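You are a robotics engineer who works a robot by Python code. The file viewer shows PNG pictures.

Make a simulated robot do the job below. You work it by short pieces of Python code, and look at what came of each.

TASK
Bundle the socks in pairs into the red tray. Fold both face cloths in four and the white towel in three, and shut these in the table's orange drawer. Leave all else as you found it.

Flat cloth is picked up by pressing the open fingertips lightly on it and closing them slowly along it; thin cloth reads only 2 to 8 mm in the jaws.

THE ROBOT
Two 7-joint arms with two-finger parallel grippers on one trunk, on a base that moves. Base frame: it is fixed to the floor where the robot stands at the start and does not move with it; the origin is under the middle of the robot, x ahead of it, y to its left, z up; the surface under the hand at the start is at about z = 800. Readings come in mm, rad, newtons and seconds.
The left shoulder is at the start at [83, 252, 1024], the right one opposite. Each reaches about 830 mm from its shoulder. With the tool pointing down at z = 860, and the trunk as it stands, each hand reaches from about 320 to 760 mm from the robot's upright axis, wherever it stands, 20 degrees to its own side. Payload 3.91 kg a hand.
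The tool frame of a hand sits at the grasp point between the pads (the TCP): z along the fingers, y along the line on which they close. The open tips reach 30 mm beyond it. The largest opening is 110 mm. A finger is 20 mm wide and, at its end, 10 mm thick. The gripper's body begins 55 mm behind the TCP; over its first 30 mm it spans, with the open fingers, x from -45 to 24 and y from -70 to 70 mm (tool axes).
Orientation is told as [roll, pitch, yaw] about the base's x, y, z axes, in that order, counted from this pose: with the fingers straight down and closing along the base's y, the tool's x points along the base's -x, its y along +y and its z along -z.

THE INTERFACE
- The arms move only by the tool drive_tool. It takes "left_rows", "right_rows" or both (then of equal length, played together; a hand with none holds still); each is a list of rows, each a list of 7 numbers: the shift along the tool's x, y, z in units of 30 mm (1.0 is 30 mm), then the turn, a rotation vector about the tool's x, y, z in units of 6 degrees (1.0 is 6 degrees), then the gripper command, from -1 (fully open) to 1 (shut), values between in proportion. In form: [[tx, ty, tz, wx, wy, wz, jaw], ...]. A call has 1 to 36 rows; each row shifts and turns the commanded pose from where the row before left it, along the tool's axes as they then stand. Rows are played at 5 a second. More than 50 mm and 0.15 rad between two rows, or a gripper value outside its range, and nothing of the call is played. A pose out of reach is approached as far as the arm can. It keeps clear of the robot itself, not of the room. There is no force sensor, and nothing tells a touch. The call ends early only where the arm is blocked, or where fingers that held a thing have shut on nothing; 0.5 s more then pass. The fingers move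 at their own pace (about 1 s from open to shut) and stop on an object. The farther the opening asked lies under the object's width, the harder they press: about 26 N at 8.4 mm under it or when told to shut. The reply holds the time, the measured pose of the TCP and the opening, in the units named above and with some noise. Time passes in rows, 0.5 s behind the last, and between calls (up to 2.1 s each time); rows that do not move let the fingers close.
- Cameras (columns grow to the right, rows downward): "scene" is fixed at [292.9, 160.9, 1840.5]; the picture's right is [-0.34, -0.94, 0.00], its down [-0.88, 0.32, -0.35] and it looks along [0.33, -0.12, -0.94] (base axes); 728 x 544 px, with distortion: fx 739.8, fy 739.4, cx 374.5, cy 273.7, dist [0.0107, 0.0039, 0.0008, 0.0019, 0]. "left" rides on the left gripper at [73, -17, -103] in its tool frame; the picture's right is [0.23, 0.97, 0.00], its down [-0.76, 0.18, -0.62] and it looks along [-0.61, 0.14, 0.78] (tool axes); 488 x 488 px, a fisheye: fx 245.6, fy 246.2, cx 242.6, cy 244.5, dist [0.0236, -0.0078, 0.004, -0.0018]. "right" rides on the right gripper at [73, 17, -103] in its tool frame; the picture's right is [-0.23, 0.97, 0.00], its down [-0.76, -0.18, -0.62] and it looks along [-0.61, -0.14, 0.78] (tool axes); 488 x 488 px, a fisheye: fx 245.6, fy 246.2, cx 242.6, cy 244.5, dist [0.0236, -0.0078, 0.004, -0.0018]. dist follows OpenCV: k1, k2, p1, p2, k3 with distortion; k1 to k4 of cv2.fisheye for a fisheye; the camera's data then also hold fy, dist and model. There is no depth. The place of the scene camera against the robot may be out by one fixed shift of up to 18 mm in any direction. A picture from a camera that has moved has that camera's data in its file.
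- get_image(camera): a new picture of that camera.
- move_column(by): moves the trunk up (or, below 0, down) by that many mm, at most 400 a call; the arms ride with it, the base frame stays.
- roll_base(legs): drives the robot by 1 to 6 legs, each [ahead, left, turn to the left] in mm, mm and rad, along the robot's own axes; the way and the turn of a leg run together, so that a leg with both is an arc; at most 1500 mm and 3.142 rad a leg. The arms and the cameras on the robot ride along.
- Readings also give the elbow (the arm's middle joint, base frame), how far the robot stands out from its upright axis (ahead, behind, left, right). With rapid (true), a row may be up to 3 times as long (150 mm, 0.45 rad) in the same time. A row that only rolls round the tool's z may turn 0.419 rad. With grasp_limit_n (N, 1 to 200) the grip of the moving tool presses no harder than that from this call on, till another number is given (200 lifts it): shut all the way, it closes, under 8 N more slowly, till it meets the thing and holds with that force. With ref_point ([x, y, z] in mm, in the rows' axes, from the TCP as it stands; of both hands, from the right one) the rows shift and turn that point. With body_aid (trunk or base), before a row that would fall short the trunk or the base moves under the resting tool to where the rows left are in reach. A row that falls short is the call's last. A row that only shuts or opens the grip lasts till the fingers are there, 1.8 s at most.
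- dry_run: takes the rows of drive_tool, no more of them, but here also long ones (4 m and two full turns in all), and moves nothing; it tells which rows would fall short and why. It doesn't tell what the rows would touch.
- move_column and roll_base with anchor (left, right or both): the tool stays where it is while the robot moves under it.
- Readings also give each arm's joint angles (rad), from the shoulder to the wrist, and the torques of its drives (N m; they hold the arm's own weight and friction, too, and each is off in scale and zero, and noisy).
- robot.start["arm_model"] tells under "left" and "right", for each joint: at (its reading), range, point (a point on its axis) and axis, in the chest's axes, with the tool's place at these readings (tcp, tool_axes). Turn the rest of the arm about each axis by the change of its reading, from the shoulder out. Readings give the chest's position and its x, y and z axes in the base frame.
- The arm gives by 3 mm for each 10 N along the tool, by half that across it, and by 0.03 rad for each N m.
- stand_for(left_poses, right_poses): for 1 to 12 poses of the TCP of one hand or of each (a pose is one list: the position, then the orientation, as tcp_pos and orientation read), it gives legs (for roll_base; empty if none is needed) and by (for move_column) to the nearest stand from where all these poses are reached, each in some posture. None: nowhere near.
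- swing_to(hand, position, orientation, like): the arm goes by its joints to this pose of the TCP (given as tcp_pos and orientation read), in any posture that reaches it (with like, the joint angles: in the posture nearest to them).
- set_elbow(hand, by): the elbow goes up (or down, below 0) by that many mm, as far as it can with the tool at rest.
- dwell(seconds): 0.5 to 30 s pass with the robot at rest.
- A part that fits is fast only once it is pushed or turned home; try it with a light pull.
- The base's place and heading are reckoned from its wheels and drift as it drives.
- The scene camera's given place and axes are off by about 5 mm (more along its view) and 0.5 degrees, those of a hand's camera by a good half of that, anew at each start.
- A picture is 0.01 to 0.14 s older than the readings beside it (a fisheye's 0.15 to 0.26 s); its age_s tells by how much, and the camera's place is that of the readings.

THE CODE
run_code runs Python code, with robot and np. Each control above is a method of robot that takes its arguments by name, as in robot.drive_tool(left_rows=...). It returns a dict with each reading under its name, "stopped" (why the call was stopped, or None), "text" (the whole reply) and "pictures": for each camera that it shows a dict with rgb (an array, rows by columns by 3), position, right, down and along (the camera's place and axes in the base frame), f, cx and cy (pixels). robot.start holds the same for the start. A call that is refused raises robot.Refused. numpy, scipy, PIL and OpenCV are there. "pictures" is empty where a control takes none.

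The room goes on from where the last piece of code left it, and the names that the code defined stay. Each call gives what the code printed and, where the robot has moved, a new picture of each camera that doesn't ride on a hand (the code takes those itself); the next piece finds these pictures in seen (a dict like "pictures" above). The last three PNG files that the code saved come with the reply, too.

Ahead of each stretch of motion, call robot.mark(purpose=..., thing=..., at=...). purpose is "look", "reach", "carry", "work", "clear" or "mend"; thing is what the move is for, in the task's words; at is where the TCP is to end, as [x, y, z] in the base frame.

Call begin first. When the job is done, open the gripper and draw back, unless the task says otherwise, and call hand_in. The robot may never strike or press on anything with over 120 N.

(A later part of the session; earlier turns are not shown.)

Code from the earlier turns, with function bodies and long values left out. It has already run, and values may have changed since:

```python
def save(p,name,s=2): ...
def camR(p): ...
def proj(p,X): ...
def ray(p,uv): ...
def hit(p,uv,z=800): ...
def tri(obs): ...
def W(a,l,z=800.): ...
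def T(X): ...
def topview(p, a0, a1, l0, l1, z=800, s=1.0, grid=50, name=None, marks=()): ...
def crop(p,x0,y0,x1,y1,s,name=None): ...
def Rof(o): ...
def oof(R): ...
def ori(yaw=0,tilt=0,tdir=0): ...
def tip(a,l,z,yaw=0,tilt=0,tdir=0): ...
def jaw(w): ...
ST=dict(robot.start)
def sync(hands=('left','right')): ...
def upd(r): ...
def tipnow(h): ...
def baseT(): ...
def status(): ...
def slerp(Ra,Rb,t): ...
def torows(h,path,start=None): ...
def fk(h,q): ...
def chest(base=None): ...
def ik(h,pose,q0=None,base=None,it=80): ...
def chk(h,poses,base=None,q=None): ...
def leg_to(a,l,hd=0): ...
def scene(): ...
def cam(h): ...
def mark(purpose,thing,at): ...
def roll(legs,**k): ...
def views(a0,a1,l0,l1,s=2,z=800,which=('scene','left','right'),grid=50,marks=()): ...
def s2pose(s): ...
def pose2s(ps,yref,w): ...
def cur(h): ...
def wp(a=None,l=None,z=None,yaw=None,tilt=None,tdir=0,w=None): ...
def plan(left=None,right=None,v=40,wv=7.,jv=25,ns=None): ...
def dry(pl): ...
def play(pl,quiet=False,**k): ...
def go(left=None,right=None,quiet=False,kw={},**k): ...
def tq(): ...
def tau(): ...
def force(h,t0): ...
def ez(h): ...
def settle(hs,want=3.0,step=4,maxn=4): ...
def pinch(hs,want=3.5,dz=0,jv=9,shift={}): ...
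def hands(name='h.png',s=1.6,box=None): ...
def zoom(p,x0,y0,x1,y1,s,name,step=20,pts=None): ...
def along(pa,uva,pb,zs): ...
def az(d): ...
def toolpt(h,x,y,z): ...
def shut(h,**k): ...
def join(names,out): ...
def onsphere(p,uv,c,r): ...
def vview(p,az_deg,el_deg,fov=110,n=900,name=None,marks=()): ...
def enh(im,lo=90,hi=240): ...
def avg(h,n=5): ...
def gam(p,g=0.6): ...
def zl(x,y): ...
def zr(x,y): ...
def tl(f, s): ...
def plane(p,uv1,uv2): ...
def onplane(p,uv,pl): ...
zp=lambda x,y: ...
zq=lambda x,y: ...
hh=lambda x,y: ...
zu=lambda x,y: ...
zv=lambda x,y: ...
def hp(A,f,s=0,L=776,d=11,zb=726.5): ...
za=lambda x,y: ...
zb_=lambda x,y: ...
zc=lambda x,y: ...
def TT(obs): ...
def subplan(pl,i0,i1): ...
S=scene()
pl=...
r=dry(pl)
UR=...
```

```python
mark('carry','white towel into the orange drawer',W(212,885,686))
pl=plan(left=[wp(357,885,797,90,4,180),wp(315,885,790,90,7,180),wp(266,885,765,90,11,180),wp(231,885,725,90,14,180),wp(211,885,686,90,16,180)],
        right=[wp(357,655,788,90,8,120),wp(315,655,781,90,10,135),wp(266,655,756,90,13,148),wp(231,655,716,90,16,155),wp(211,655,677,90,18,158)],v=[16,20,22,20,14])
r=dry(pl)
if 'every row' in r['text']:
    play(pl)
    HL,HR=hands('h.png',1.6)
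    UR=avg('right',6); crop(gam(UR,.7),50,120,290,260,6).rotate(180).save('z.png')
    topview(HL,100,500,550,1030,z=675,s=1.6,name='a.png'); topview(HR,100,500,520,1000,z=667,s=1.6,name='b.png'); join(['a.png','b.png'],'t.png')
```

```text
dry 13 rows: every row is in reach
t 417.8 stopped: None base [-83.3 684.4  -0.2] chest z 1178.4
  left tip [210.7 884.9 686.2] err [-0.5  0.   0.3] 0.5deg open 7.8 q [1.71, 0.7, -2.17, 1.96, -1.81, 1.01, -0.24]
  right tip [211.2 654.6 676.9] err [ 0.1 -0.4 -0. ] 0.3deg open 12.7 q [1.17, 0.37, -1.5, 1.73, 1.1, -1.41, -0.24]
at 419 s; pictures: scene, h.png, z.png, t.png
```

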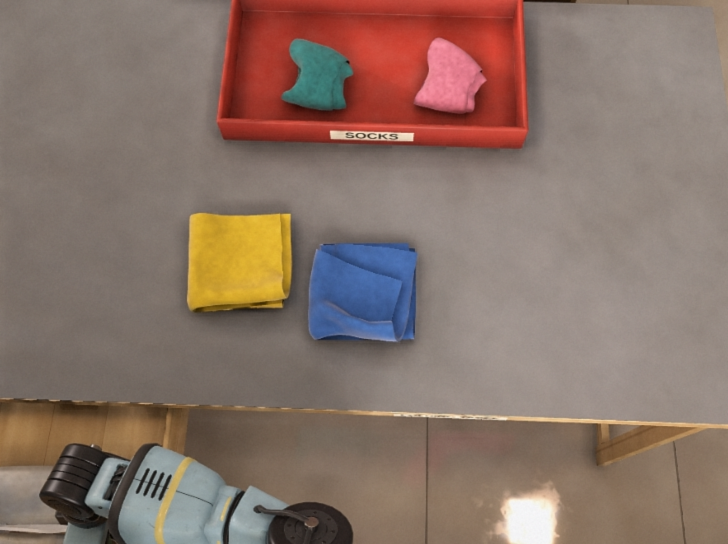

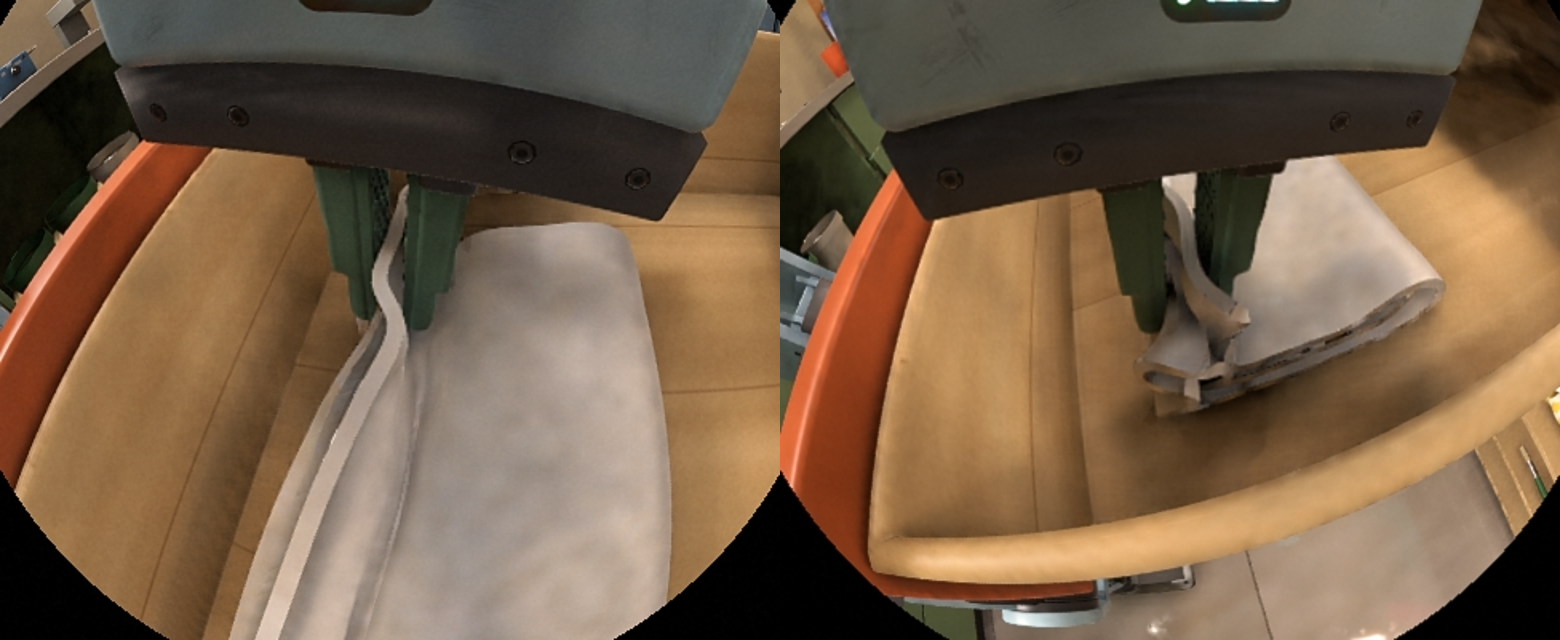

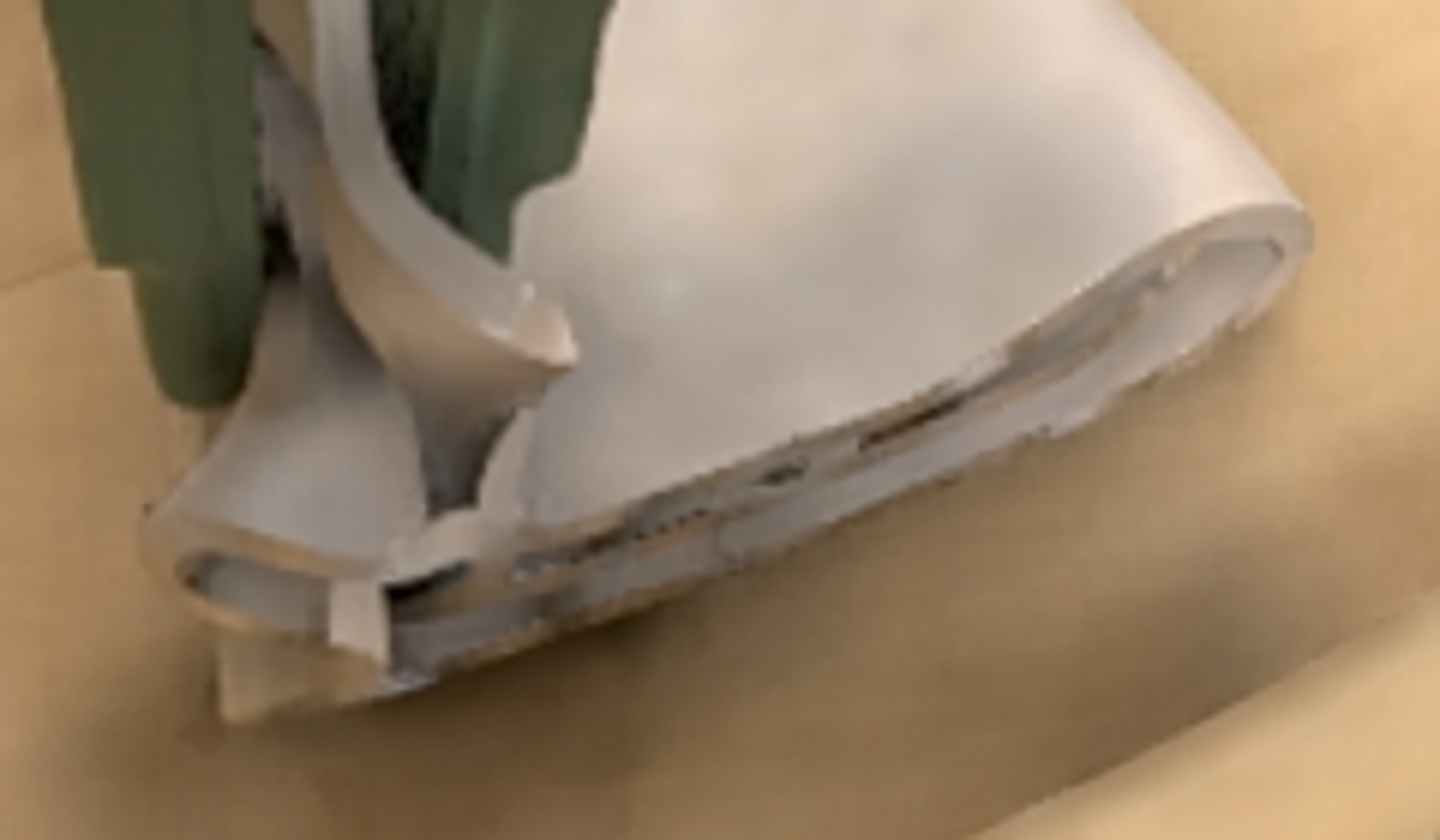

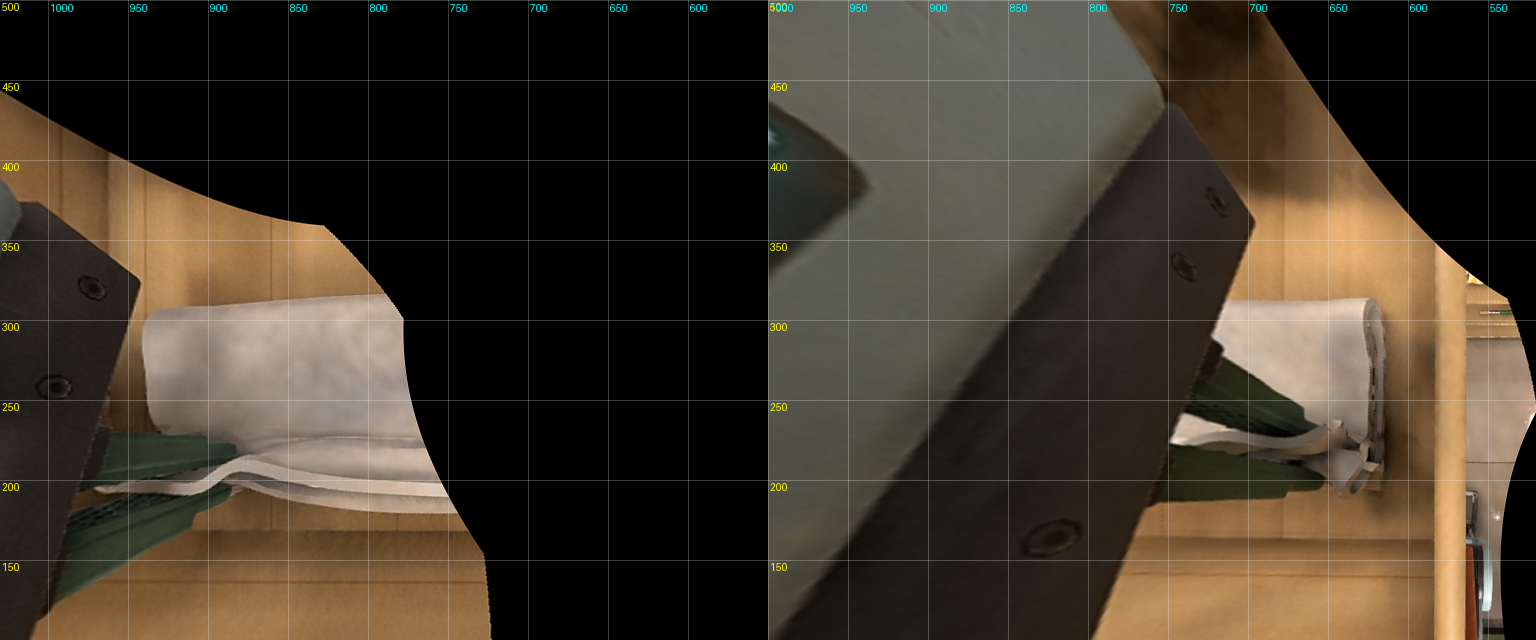

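```python
mark('mend','white towel: set it farther back in the drawer',W(254,885,674))
pl=plan(left=[wp(240,885,738,90,12,180),wp(305,885,795,90,5,180),wp(362,885,808,90,0,0)],
        right=[wp(240,655,729,90,14,150),wp(305,655,786,90,9,125),wp(362,655,799,90,7,90)],v=[22,26,20])
r=dry(pl)
if 'every row' in r['text']:
    play(pl,quiet=True)
    pl=plan(left=[wp(362,885,789,90,0,0),wp(335,885,764,90,1,0),wp(296,885,722,90,3,0),wp(272,885,690,90,5,0),wp(254,885,674,90,6,0)],
        right=[wp(362,655,780,90,7,90),wp(335,655,755,90,7,85),wp(296,655,713,90,8,70),wp(272,655,681,90,9,58),wp(254,655,666,90,9,50)],v=[14,18,20,16,11])
    r=dry(pl)
    if 'every row' in r['text']: play(pl)
    HL,HR=hands('h.png',1.6)
    UR=avg('right',6); crop(gam(UR,.7),50,120,290,260,6).rotate(180).save('z.png')
    topview(HL,100,500,550,1030,z=672,s=1.6,name='a.png'); topview(HR,100,500,520,1000,z=664,s=1.6,name='b.png'); join(['a.png','b.png'],'t.png')
```

```text
dry 9 rows: every row is in reach
dry 12 rows: every row is in reach
t 424.4 stopped: None base [-83.3 684.4  -0.2] chest z 1178.4
  left tip [254.4 885.  674.7] err [0.5 0.  0.7] 0.3deg open 7.8 q [1.67, 0.72, -2.2, 2.05, -2.37, 1.01, 0.11]
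  right tip [254.4 655.3 666.4] err [0.2 0.4 0.4] 0.4deg open 13.0 q [1.16, 0.39, -1.58, 1.84, 0.65, -1.34, -0.07]
at 425 s; pictures: scene, h.png, z.png, t.png
```

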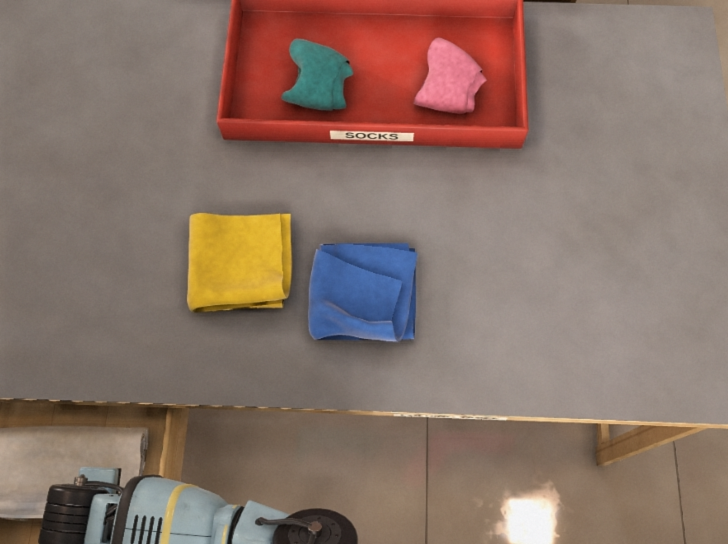

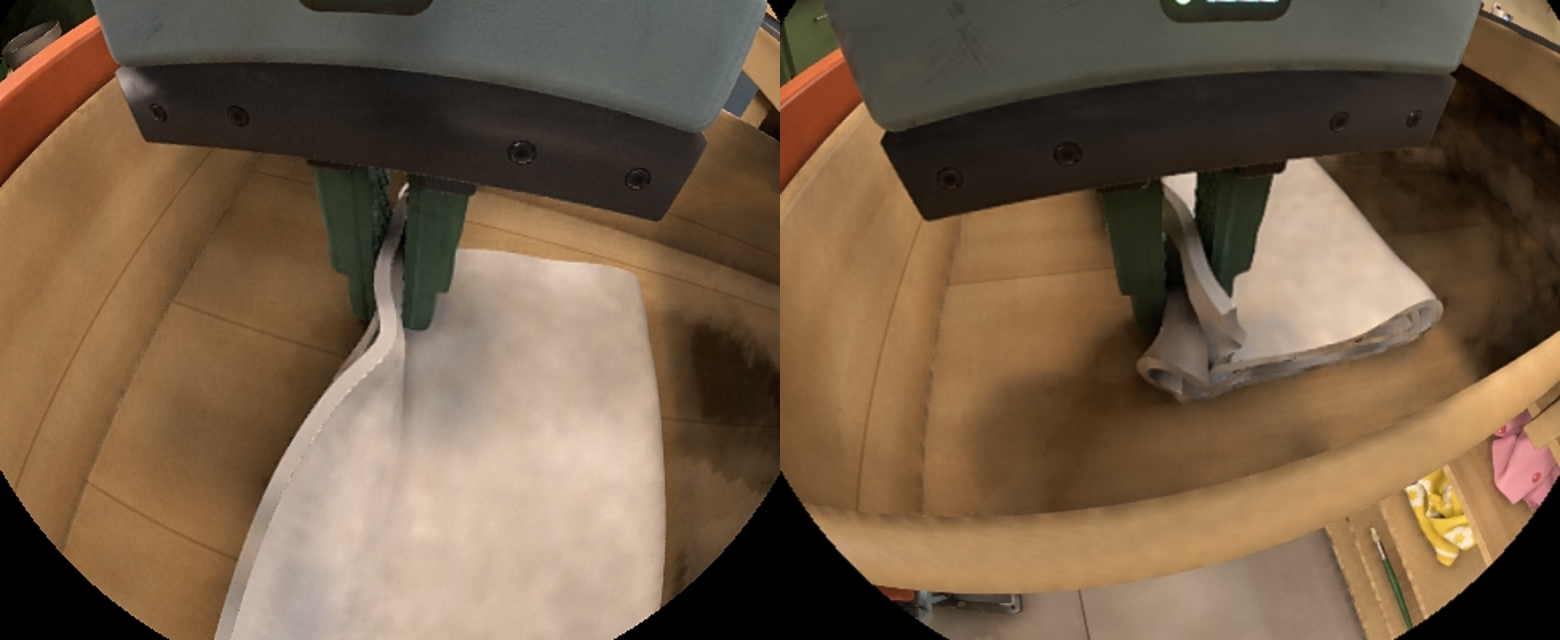

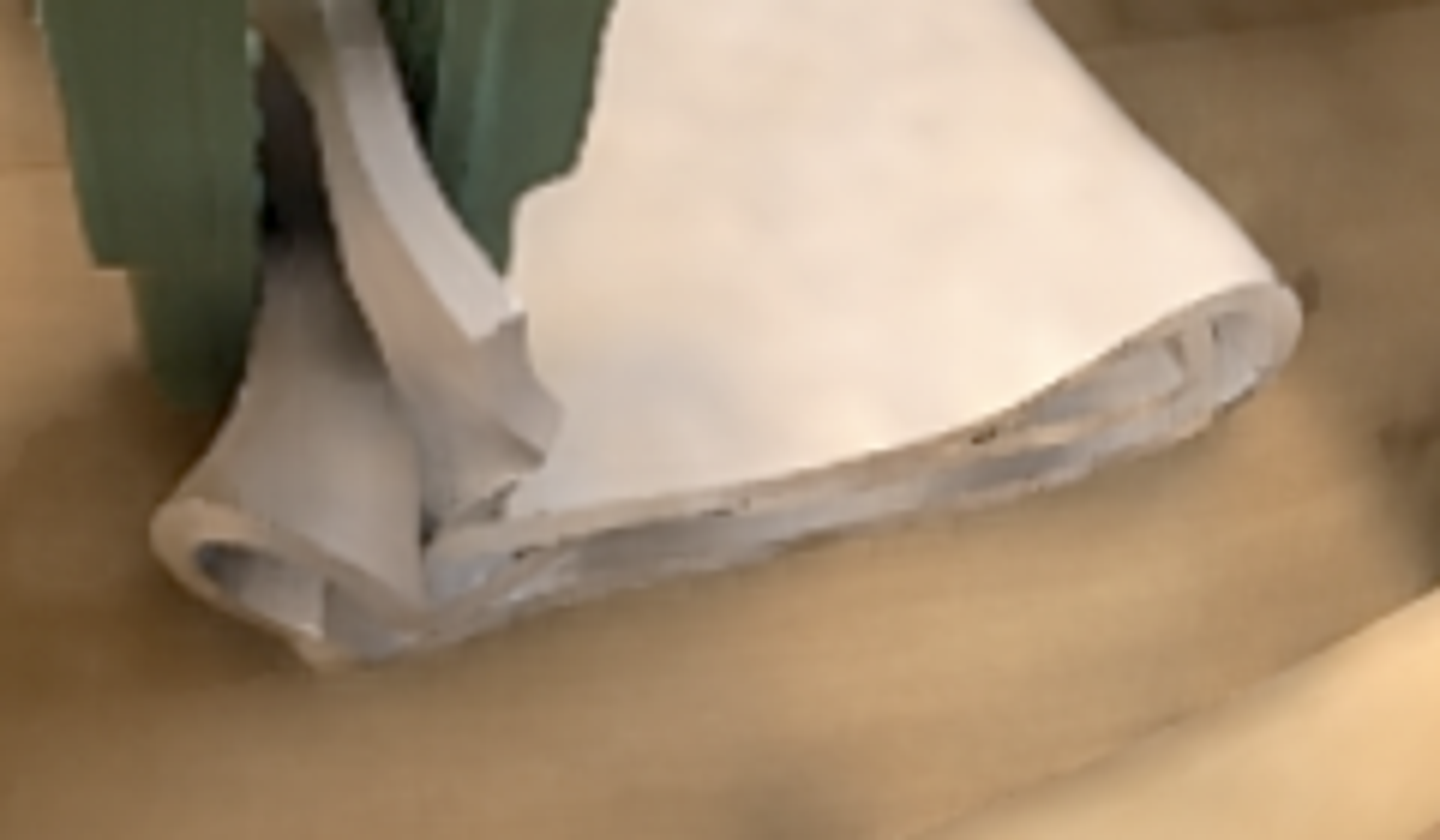

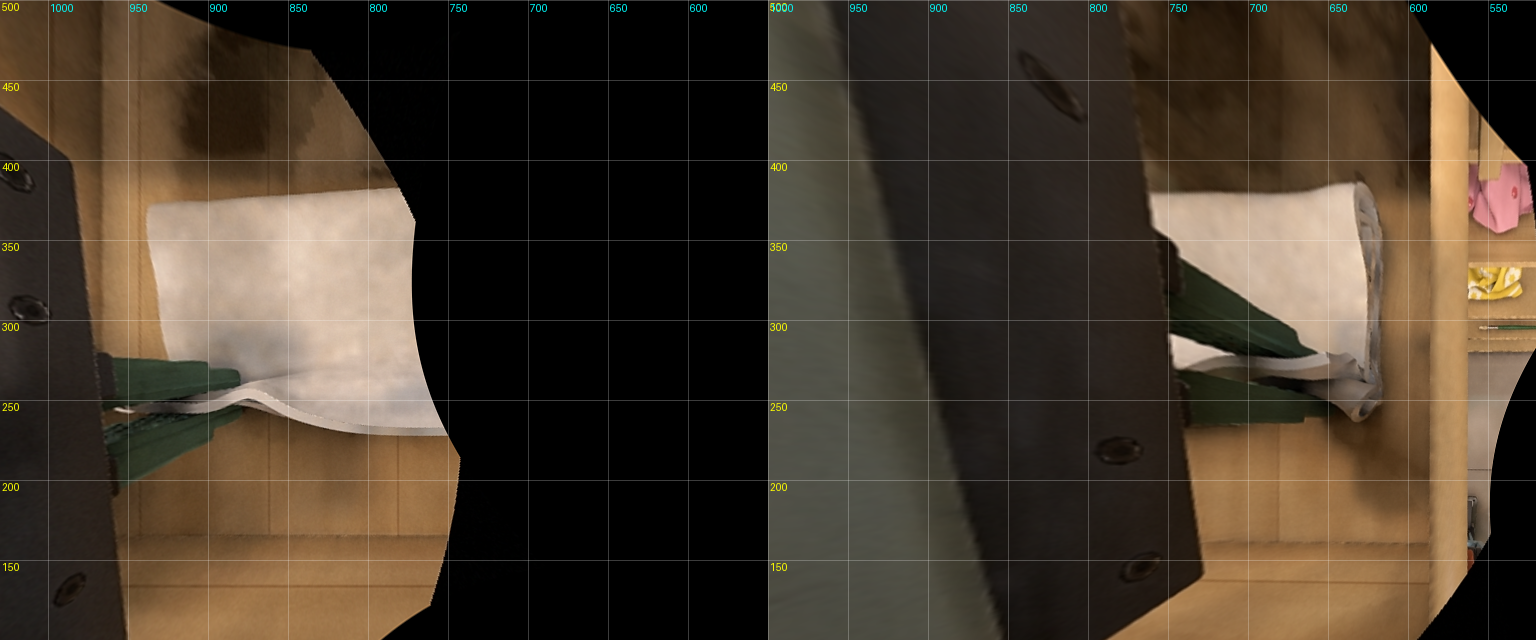

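```python
mark('clear','white towel',W(256,885,770))
pl=plan(left=[wp(254,885,680,w=30),wp(258,885,720,90,3,0,w=42),wp(262,900,790,80,0,0,w=46),wp(262,965,850,45,10,-70),wp(255,1015,875,10,22,-70)],
        right=[wp(254,655,672,w=34),wp(258,655,712,90,7,70,w=44),wp(275,648,790,86,8,60,w=50),wp(400,590,880,45,14,10,w=56),wp(560,535,885,4,24,-18,w=56)],v=[8,22,34,42,42],jv=12)
r=dry(pl)
chk('right',[tip(610,527,803,4,*tl(24,-10)),tip(610,527,950,4,*tl(24,-10)),tip(470,850,930,90,*tl(5,24)),tip(255,850,690,90,*tl(5,24)),tip(570,340,803,0,*tl(20,-10))])
if 'every row' in r['text']:
    n=len(pl['left']['rows']); play(subplan(pl,0,7),quiet=True)
    mark('reach','yellow face cloth: spine',W(610,527,803))
    play(subplan(pl,7,n))
    HL,HR=hands('h.png',1.6)
    topview(HL,100,500,550,1030,z=672,s=1.6,name='a.png'); topview(HR,430,830,180,660,z=805,s=1.6,name='b.png'); join(['a.png','b.png'],'t.png')
```

```text
dry 19 rows: every row is in reach
right [597.9 532.1 830. ] err 0 0 [1.46, 0.18, -1.08, 0.98, 0.54, -1.35, 0.64]
right [597.9 532.1 977. ] err 0 0 [1.64, 0.23, -1.0, 1.16, 0.64, -1.65, 0.61]
right [467.5 837.8 957.3] err 0 0 [1.63, -0.17, -1.1, 1.03, 1.13, -1.4, -0.52]
right [252.5 837.8 717.3] err 0 0 [1.09, 0.0, -1.49, 1.5, 0.64, -1.14, -0.11]
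right [559.8 345.1 830.7] err 0 0 [1.32, 0.59, -0.91, 1.25, 0.67, -1.38, 0.48]
t 430.3 stopped: None base [-83.3 684.4  -0.2] chest z 1178.0
  left tip [ 254.7 1015.   876.1] err [-0.3 -0.1  1.1] 0.2deg open 45.9 q [2.15, 1.62, -2.06, 2.31, -1.59, 1.0, -2.32]
  right tip [559.  534.  885.4] err [-0.9 -0.9  0.4] 0.3deg open 54.0 q [1.52, 0.34, -1.1, 1.4, 0.69, -1.61, 0.78]
at 430 s; pictures: scene, h.png, t.png
```

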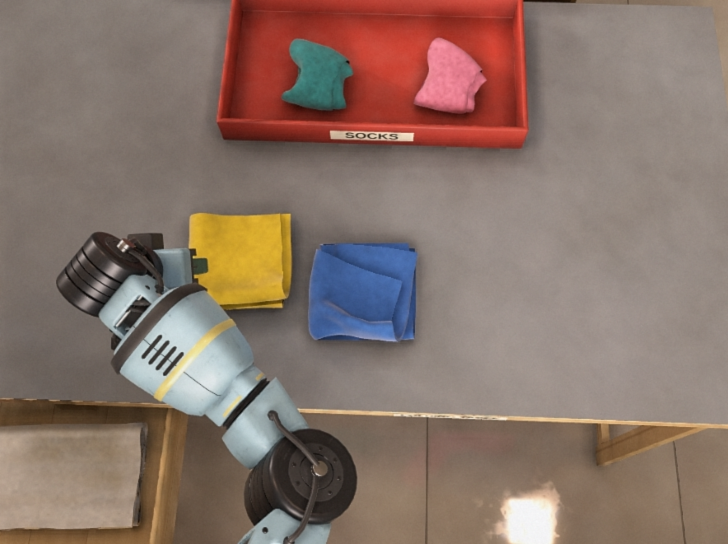

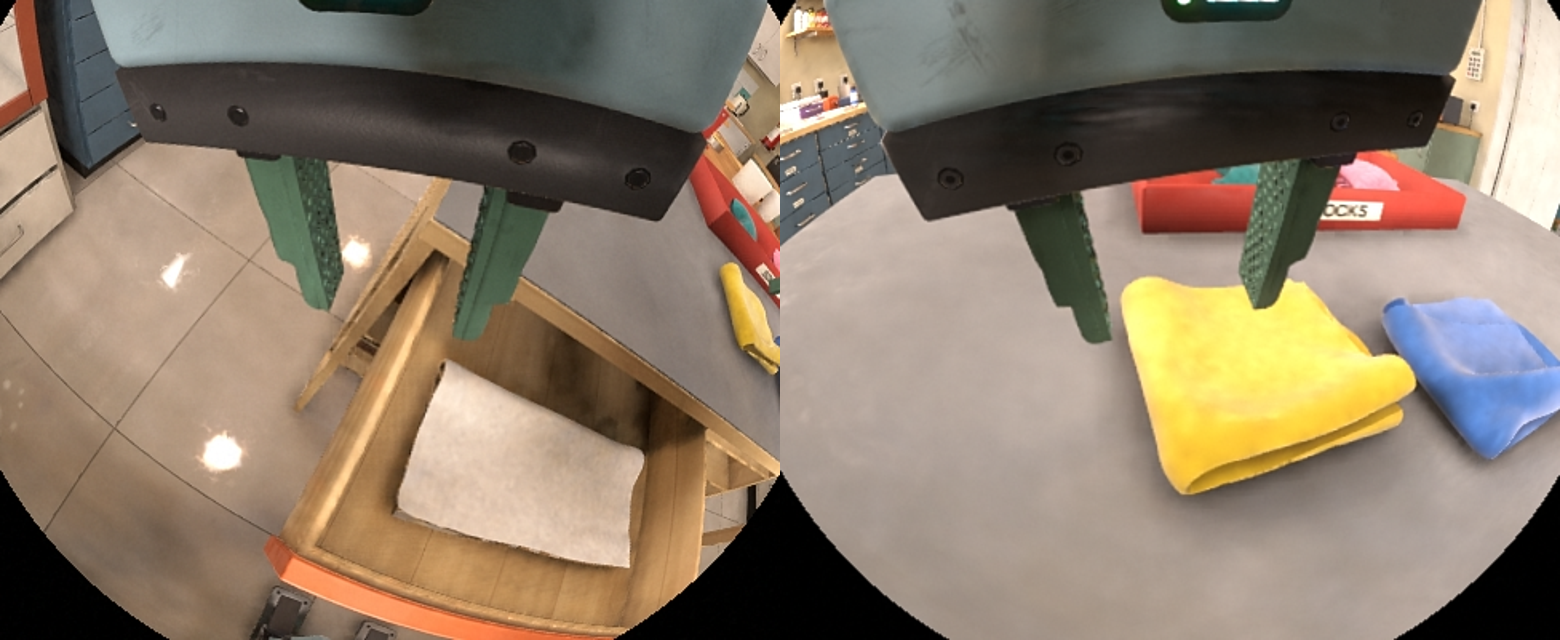

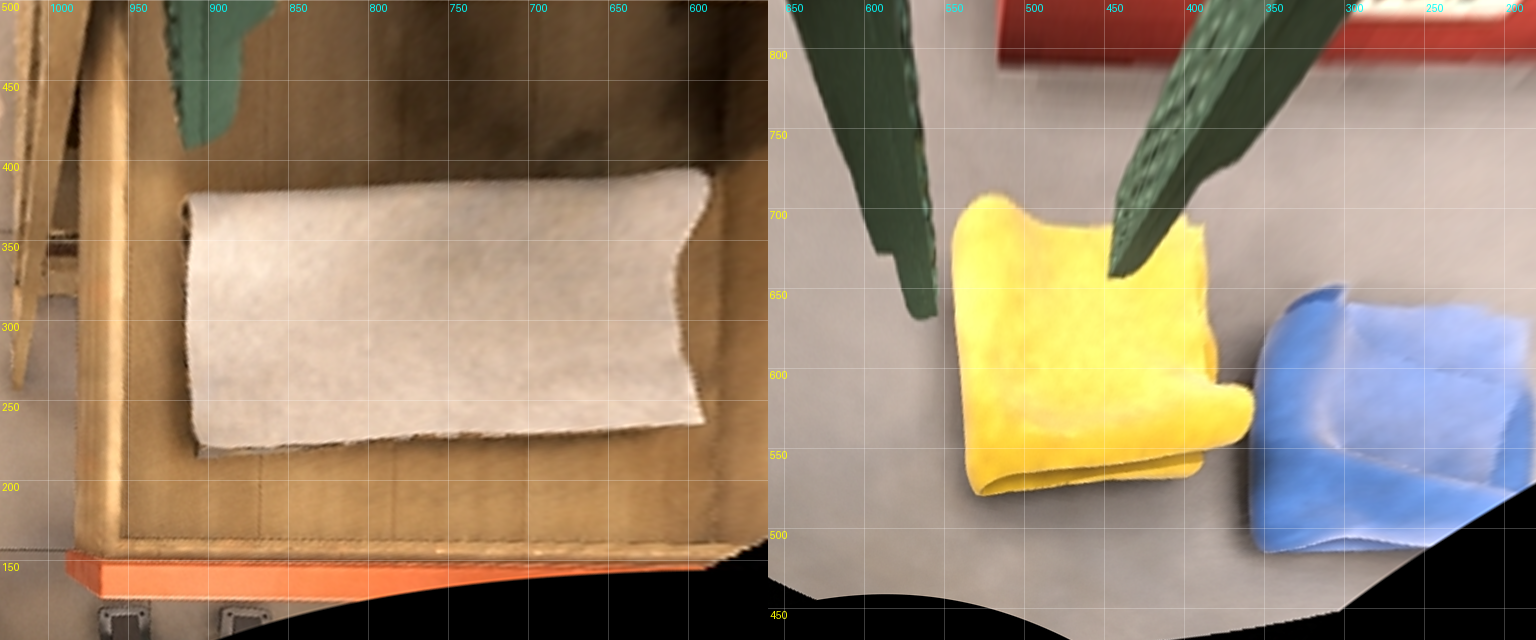

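```python
t,td=tl(24,-10)
pl=plan(right=[wp(596,523,842,4,t,td+4,58),wp(607,520,812)],v=[26,11])
r=dry(pl)
if 'every row' in r['text']:
    play(pl); settle(['right'],want=3,maxn=5)
    HL,HR=hands('h.png',1.6)
```

```text
dry 6 rows: every row is in reach
t 431.9 stopped: None base [-83.3 684.4  -0.2] chest z 1178.0
  left tip [ 254.4 1015.   875.8] err [-0.7 -0.1  0.8] 0.2deg open 45.9 q [2.15, 1.62, -2.06, 2.31, -1.59, 1.0, -2.32]
  right tip [606.1 519.1 812.7] err [-0.8 -0.8  0.7] 0.3deg open 57.0 q [1.48, 0.25, -1.13, 1.06, 0.61, -1.35, 0.67]
contact {'right': (np.float64(804.2), np.float64(2.2))}
at 433 s; pictures: scene, h.png
```

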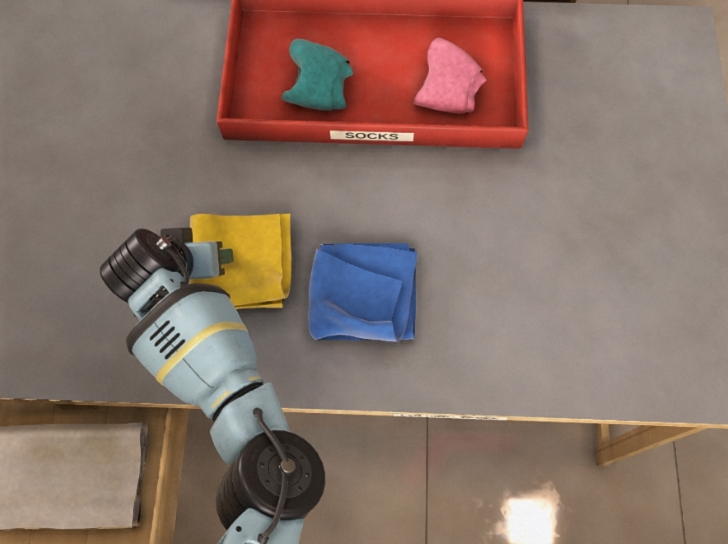

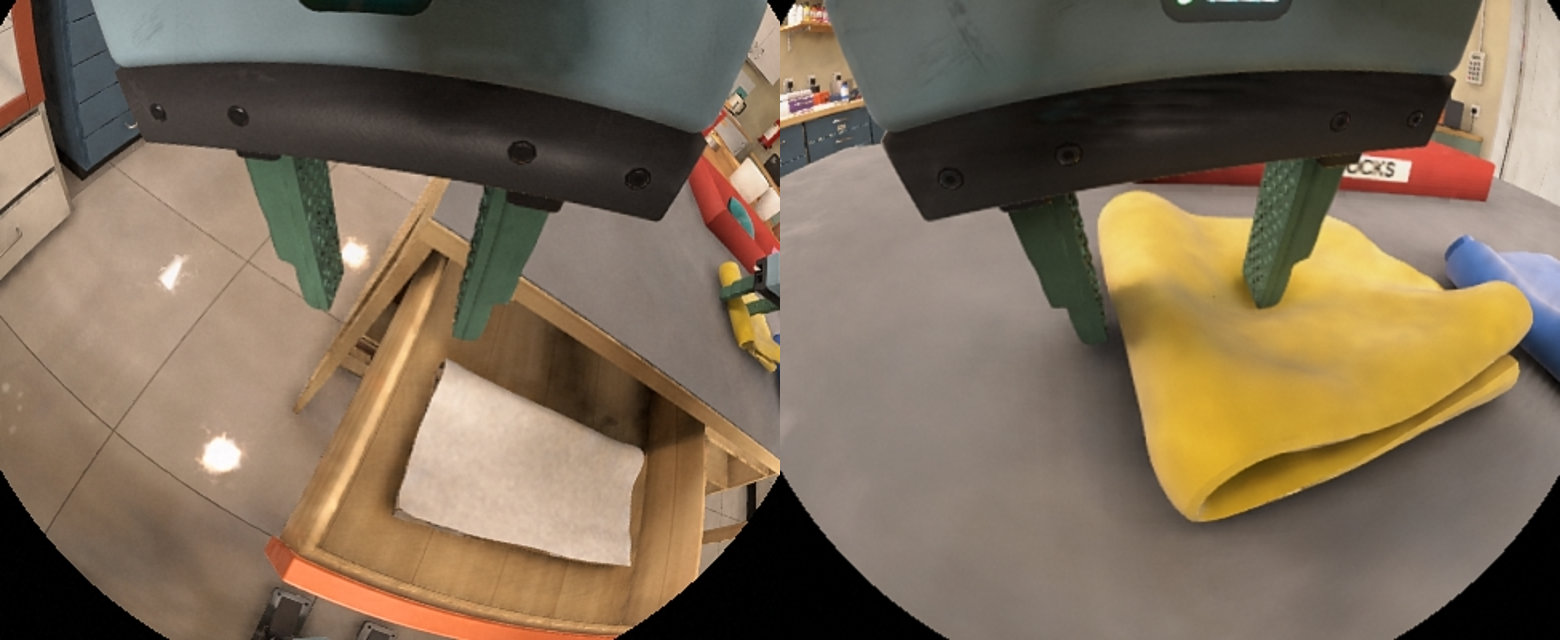

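```python
pinch(['right'],want=3,dz=1)
a=crop(cam('right'),0,0,488,400,1.6).rotate(180); a.save('a.png')
if ST['right_opening']>8:
    mark('carry','yellow face cloth into the orange drawer',W(255,850,700))
    go(right=[wp(606,519,830),wp(598,520,880,8,*tl(24,-3))],v=[12,20])
HL,HR=hands('h.png',1.6)
```

```text
t 436.4 stopped: None base [-83.3 684.4  -0.2] chest z 1178.1
  left tip [ 253.8 1014.8  876.4] err [-1.4 -0.2  1.4] 0.3deg open 45.9 q [2.15, 1.62, -2.06, 2.31, -1.59, 1.0, -2.32]
  right tip [607.3 517.1 805.7] err [ 0.1 -2.3  5.4] 1.2deg open 13.8 q [1.47, 0.24, -1.14, 1.04, 0.59, -1.33, 0.68]
t 438.2 stopped: None base [-83.3 684.4  -0.2] chest z 1177.9
  left tip [ 254.5 1015.3  876.2] err [-0.6  0.3  1.2] 0.2deg open 45.9 q [2.15, 1.62, -2.06, 2.32, -1.59, 1.01, -2.32]
  right tip [597.8 519.3 881.5] err [-0.3 -0.6  1.4] 0.3deg open 13.2 q [1.54, 0.34, -1.07, 1.24, 0.74, -1.46, 0.6]
at 438 s; pictures: scene, a.png, h.png
```

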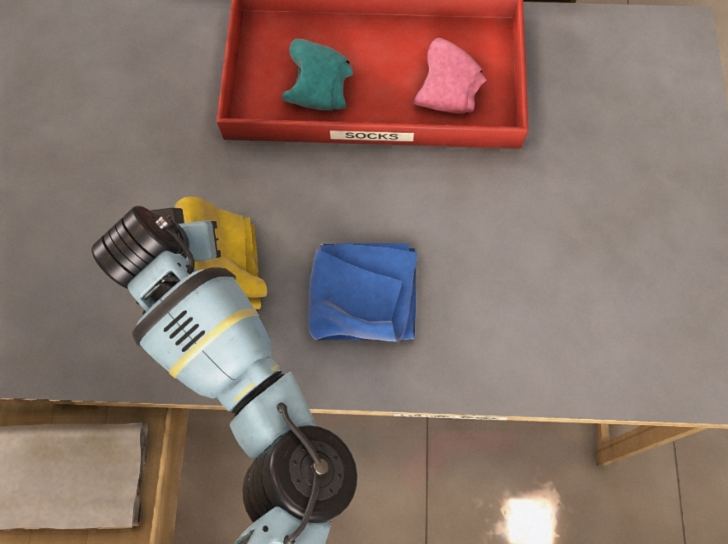

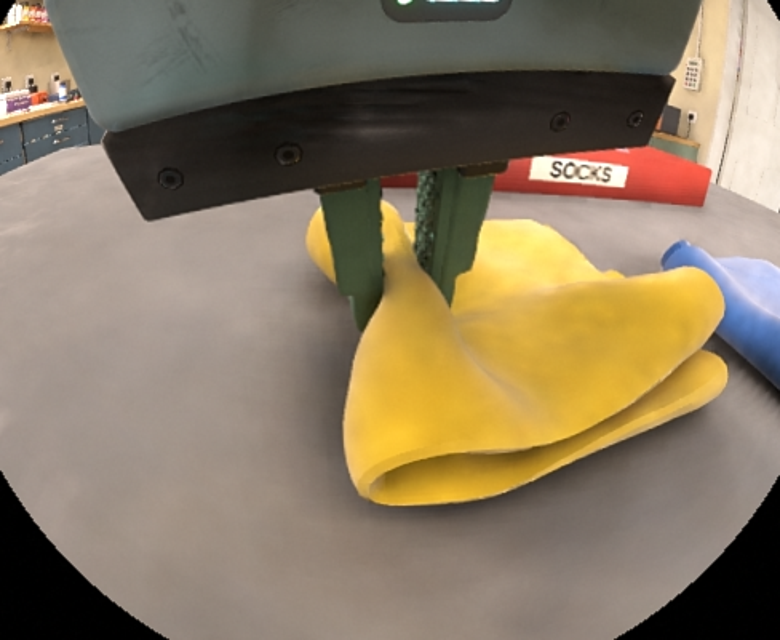

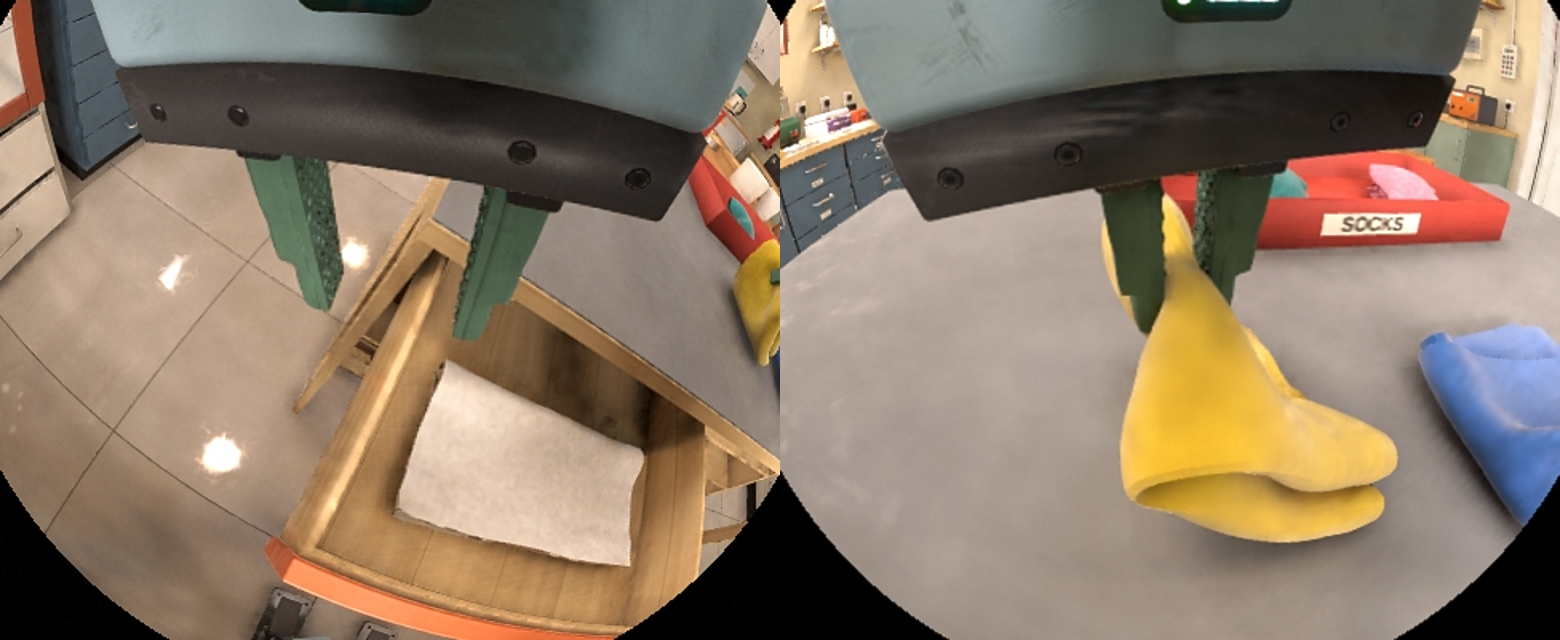

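```python
def cw(a,l,z,yaw,f,s,w=None):   # tilt f along the spine, s toward the trailing side (negative)
    t,td=tl(f,s); return wp(a,l,z,yaw,t,td+yaw,w)
pl=plan(right=[cw(578,640,885,22,24,-4),cw(520,775,885,55,24,-4),cw(425,850,875,86,24,-4),cw(335,857,830,92,24,-4),cw(292,857,775,92,24,-4),cw(275,857,728,92,24,-4),cw(252,857,690,92,24,-4)],v=[32,36,32,26,20,15,13])
r=dry(pl)
if 'every row' in r['text']:
    play(pl)
    HL,HR=hands('h.png',1.6)
    topview(HL,100,500,550,1030,z=685,s=1.6,name='a.png'); topview(HR,100,500,550,1030,z=678,s=1.6,name='b.png'); join(['a.png','b.png'],'t.png')
```

```text
dry 27 rows: every row is in reach
t 444.1 stopped: None base [-83.3 684.3  -0.2] chest z 1178.3
  left tip [ 254.3 1015.   876.2] err [-0.8 -0.   1.2] 0.2deg open 45.9 q [2.15, 1.62, -2.06, 2.31, -1.59, 1.0, -2.32]
  right tip [254.2 857.4 692.1] err [1.9 0.4 2.1] 0.7deg open 12.7 q [1.16, -0.01, -1.55, 1.47, 0.72, -1.1, -0.11]
at 444 s; pictures: scene, h.png, t.png
```

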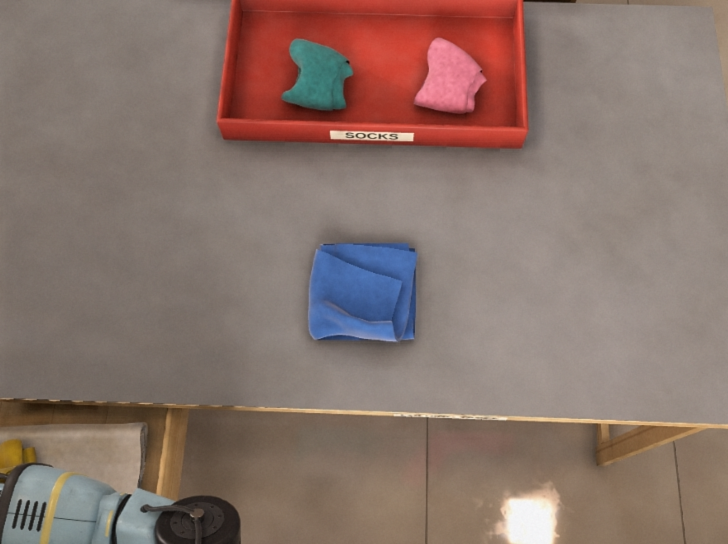

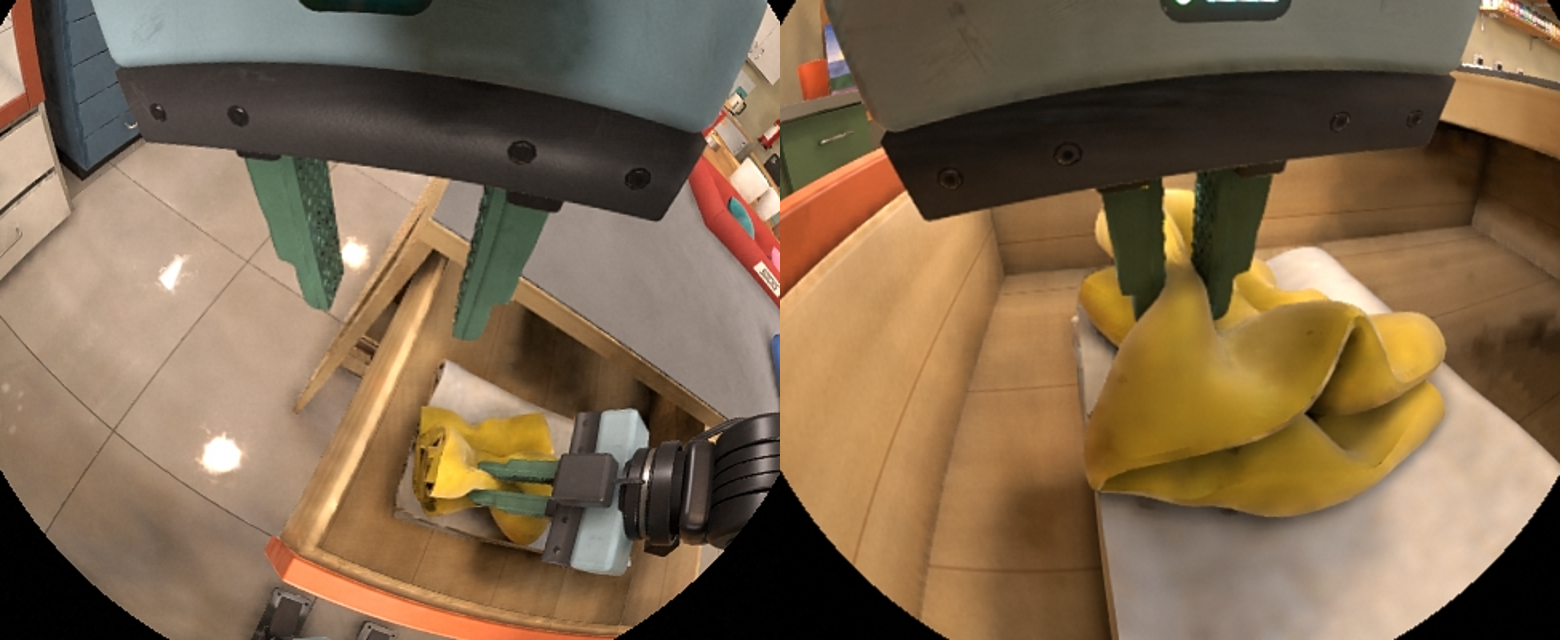

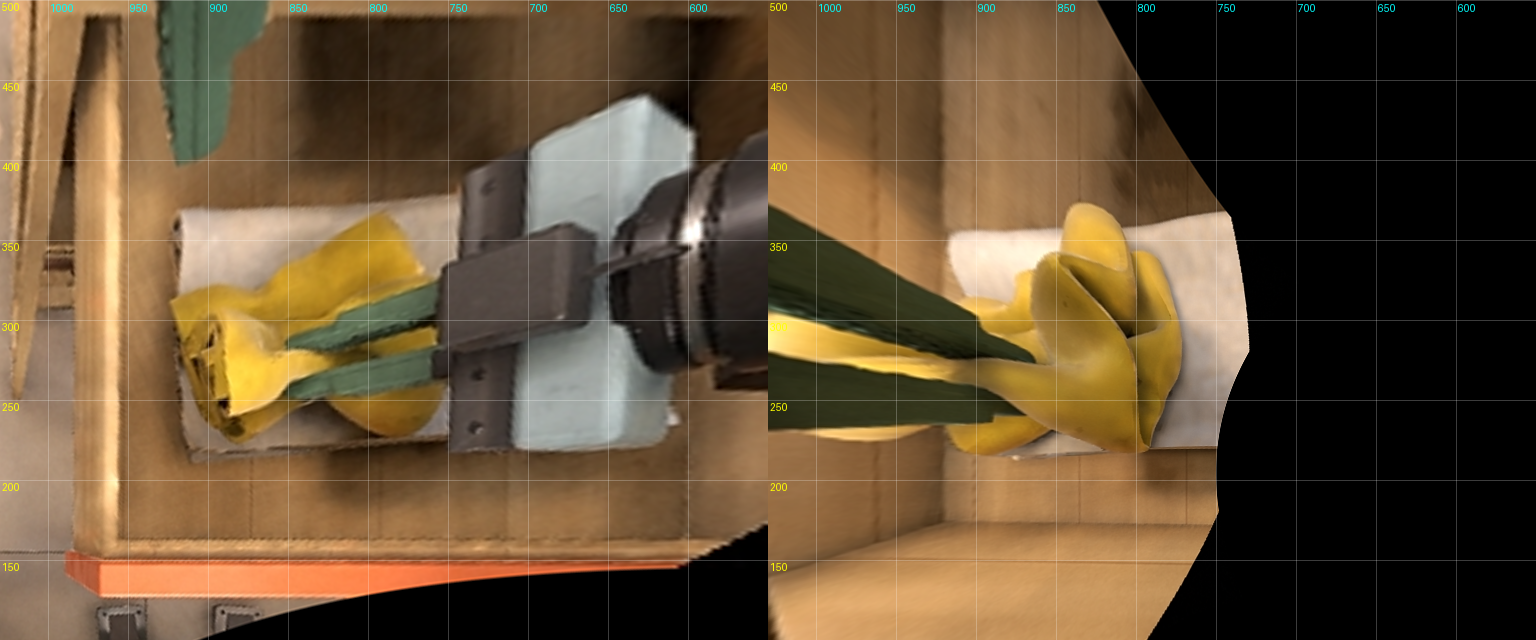

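```python
UL=avg('left',6); crop(gam(UL,.8),100,30,260,180,6).rotate(180).save('a.png')
mark('mend','yellow face cloth: lay it flat',W(352,857,835))
pl=plan(right=[cw(275,857,745,92,24,-2),cw(320,857,805,92,24,0),cw(352,857,838,92,24,0)],v=[18,22,18])
r=dry(pl)
if 'every row' in r['text']:
    play(pl)
    HL,HR=hands('h.png',1.6)
    UL=avg('left',6); vview(gam(UL,.8),-55,-45,60,n=900).save('z.png')
```

```text
dry 10 rows: every row is in reach
t 446.5 stopped: None base [-83.3 684.4  -0.2] chest z 1178.1
  left tip [ 254.4 1015.3  876.1] err [-0.7  0.2  1.1] 0.2deg open 45.9 q [2.15, 1.62, -2.06, 2.31, -1.59, 1.0, -2.32]
  right tip [351.1 856.7 837.2] err [-1.1 -0.3 -0.8] 0.5deg open 12.4 q [1.44, -0.06, -1.31, 1.4, 1.09, -1.33, -0.28]
at 448 s; pictures: scene, a.png, h.png, z.png
```

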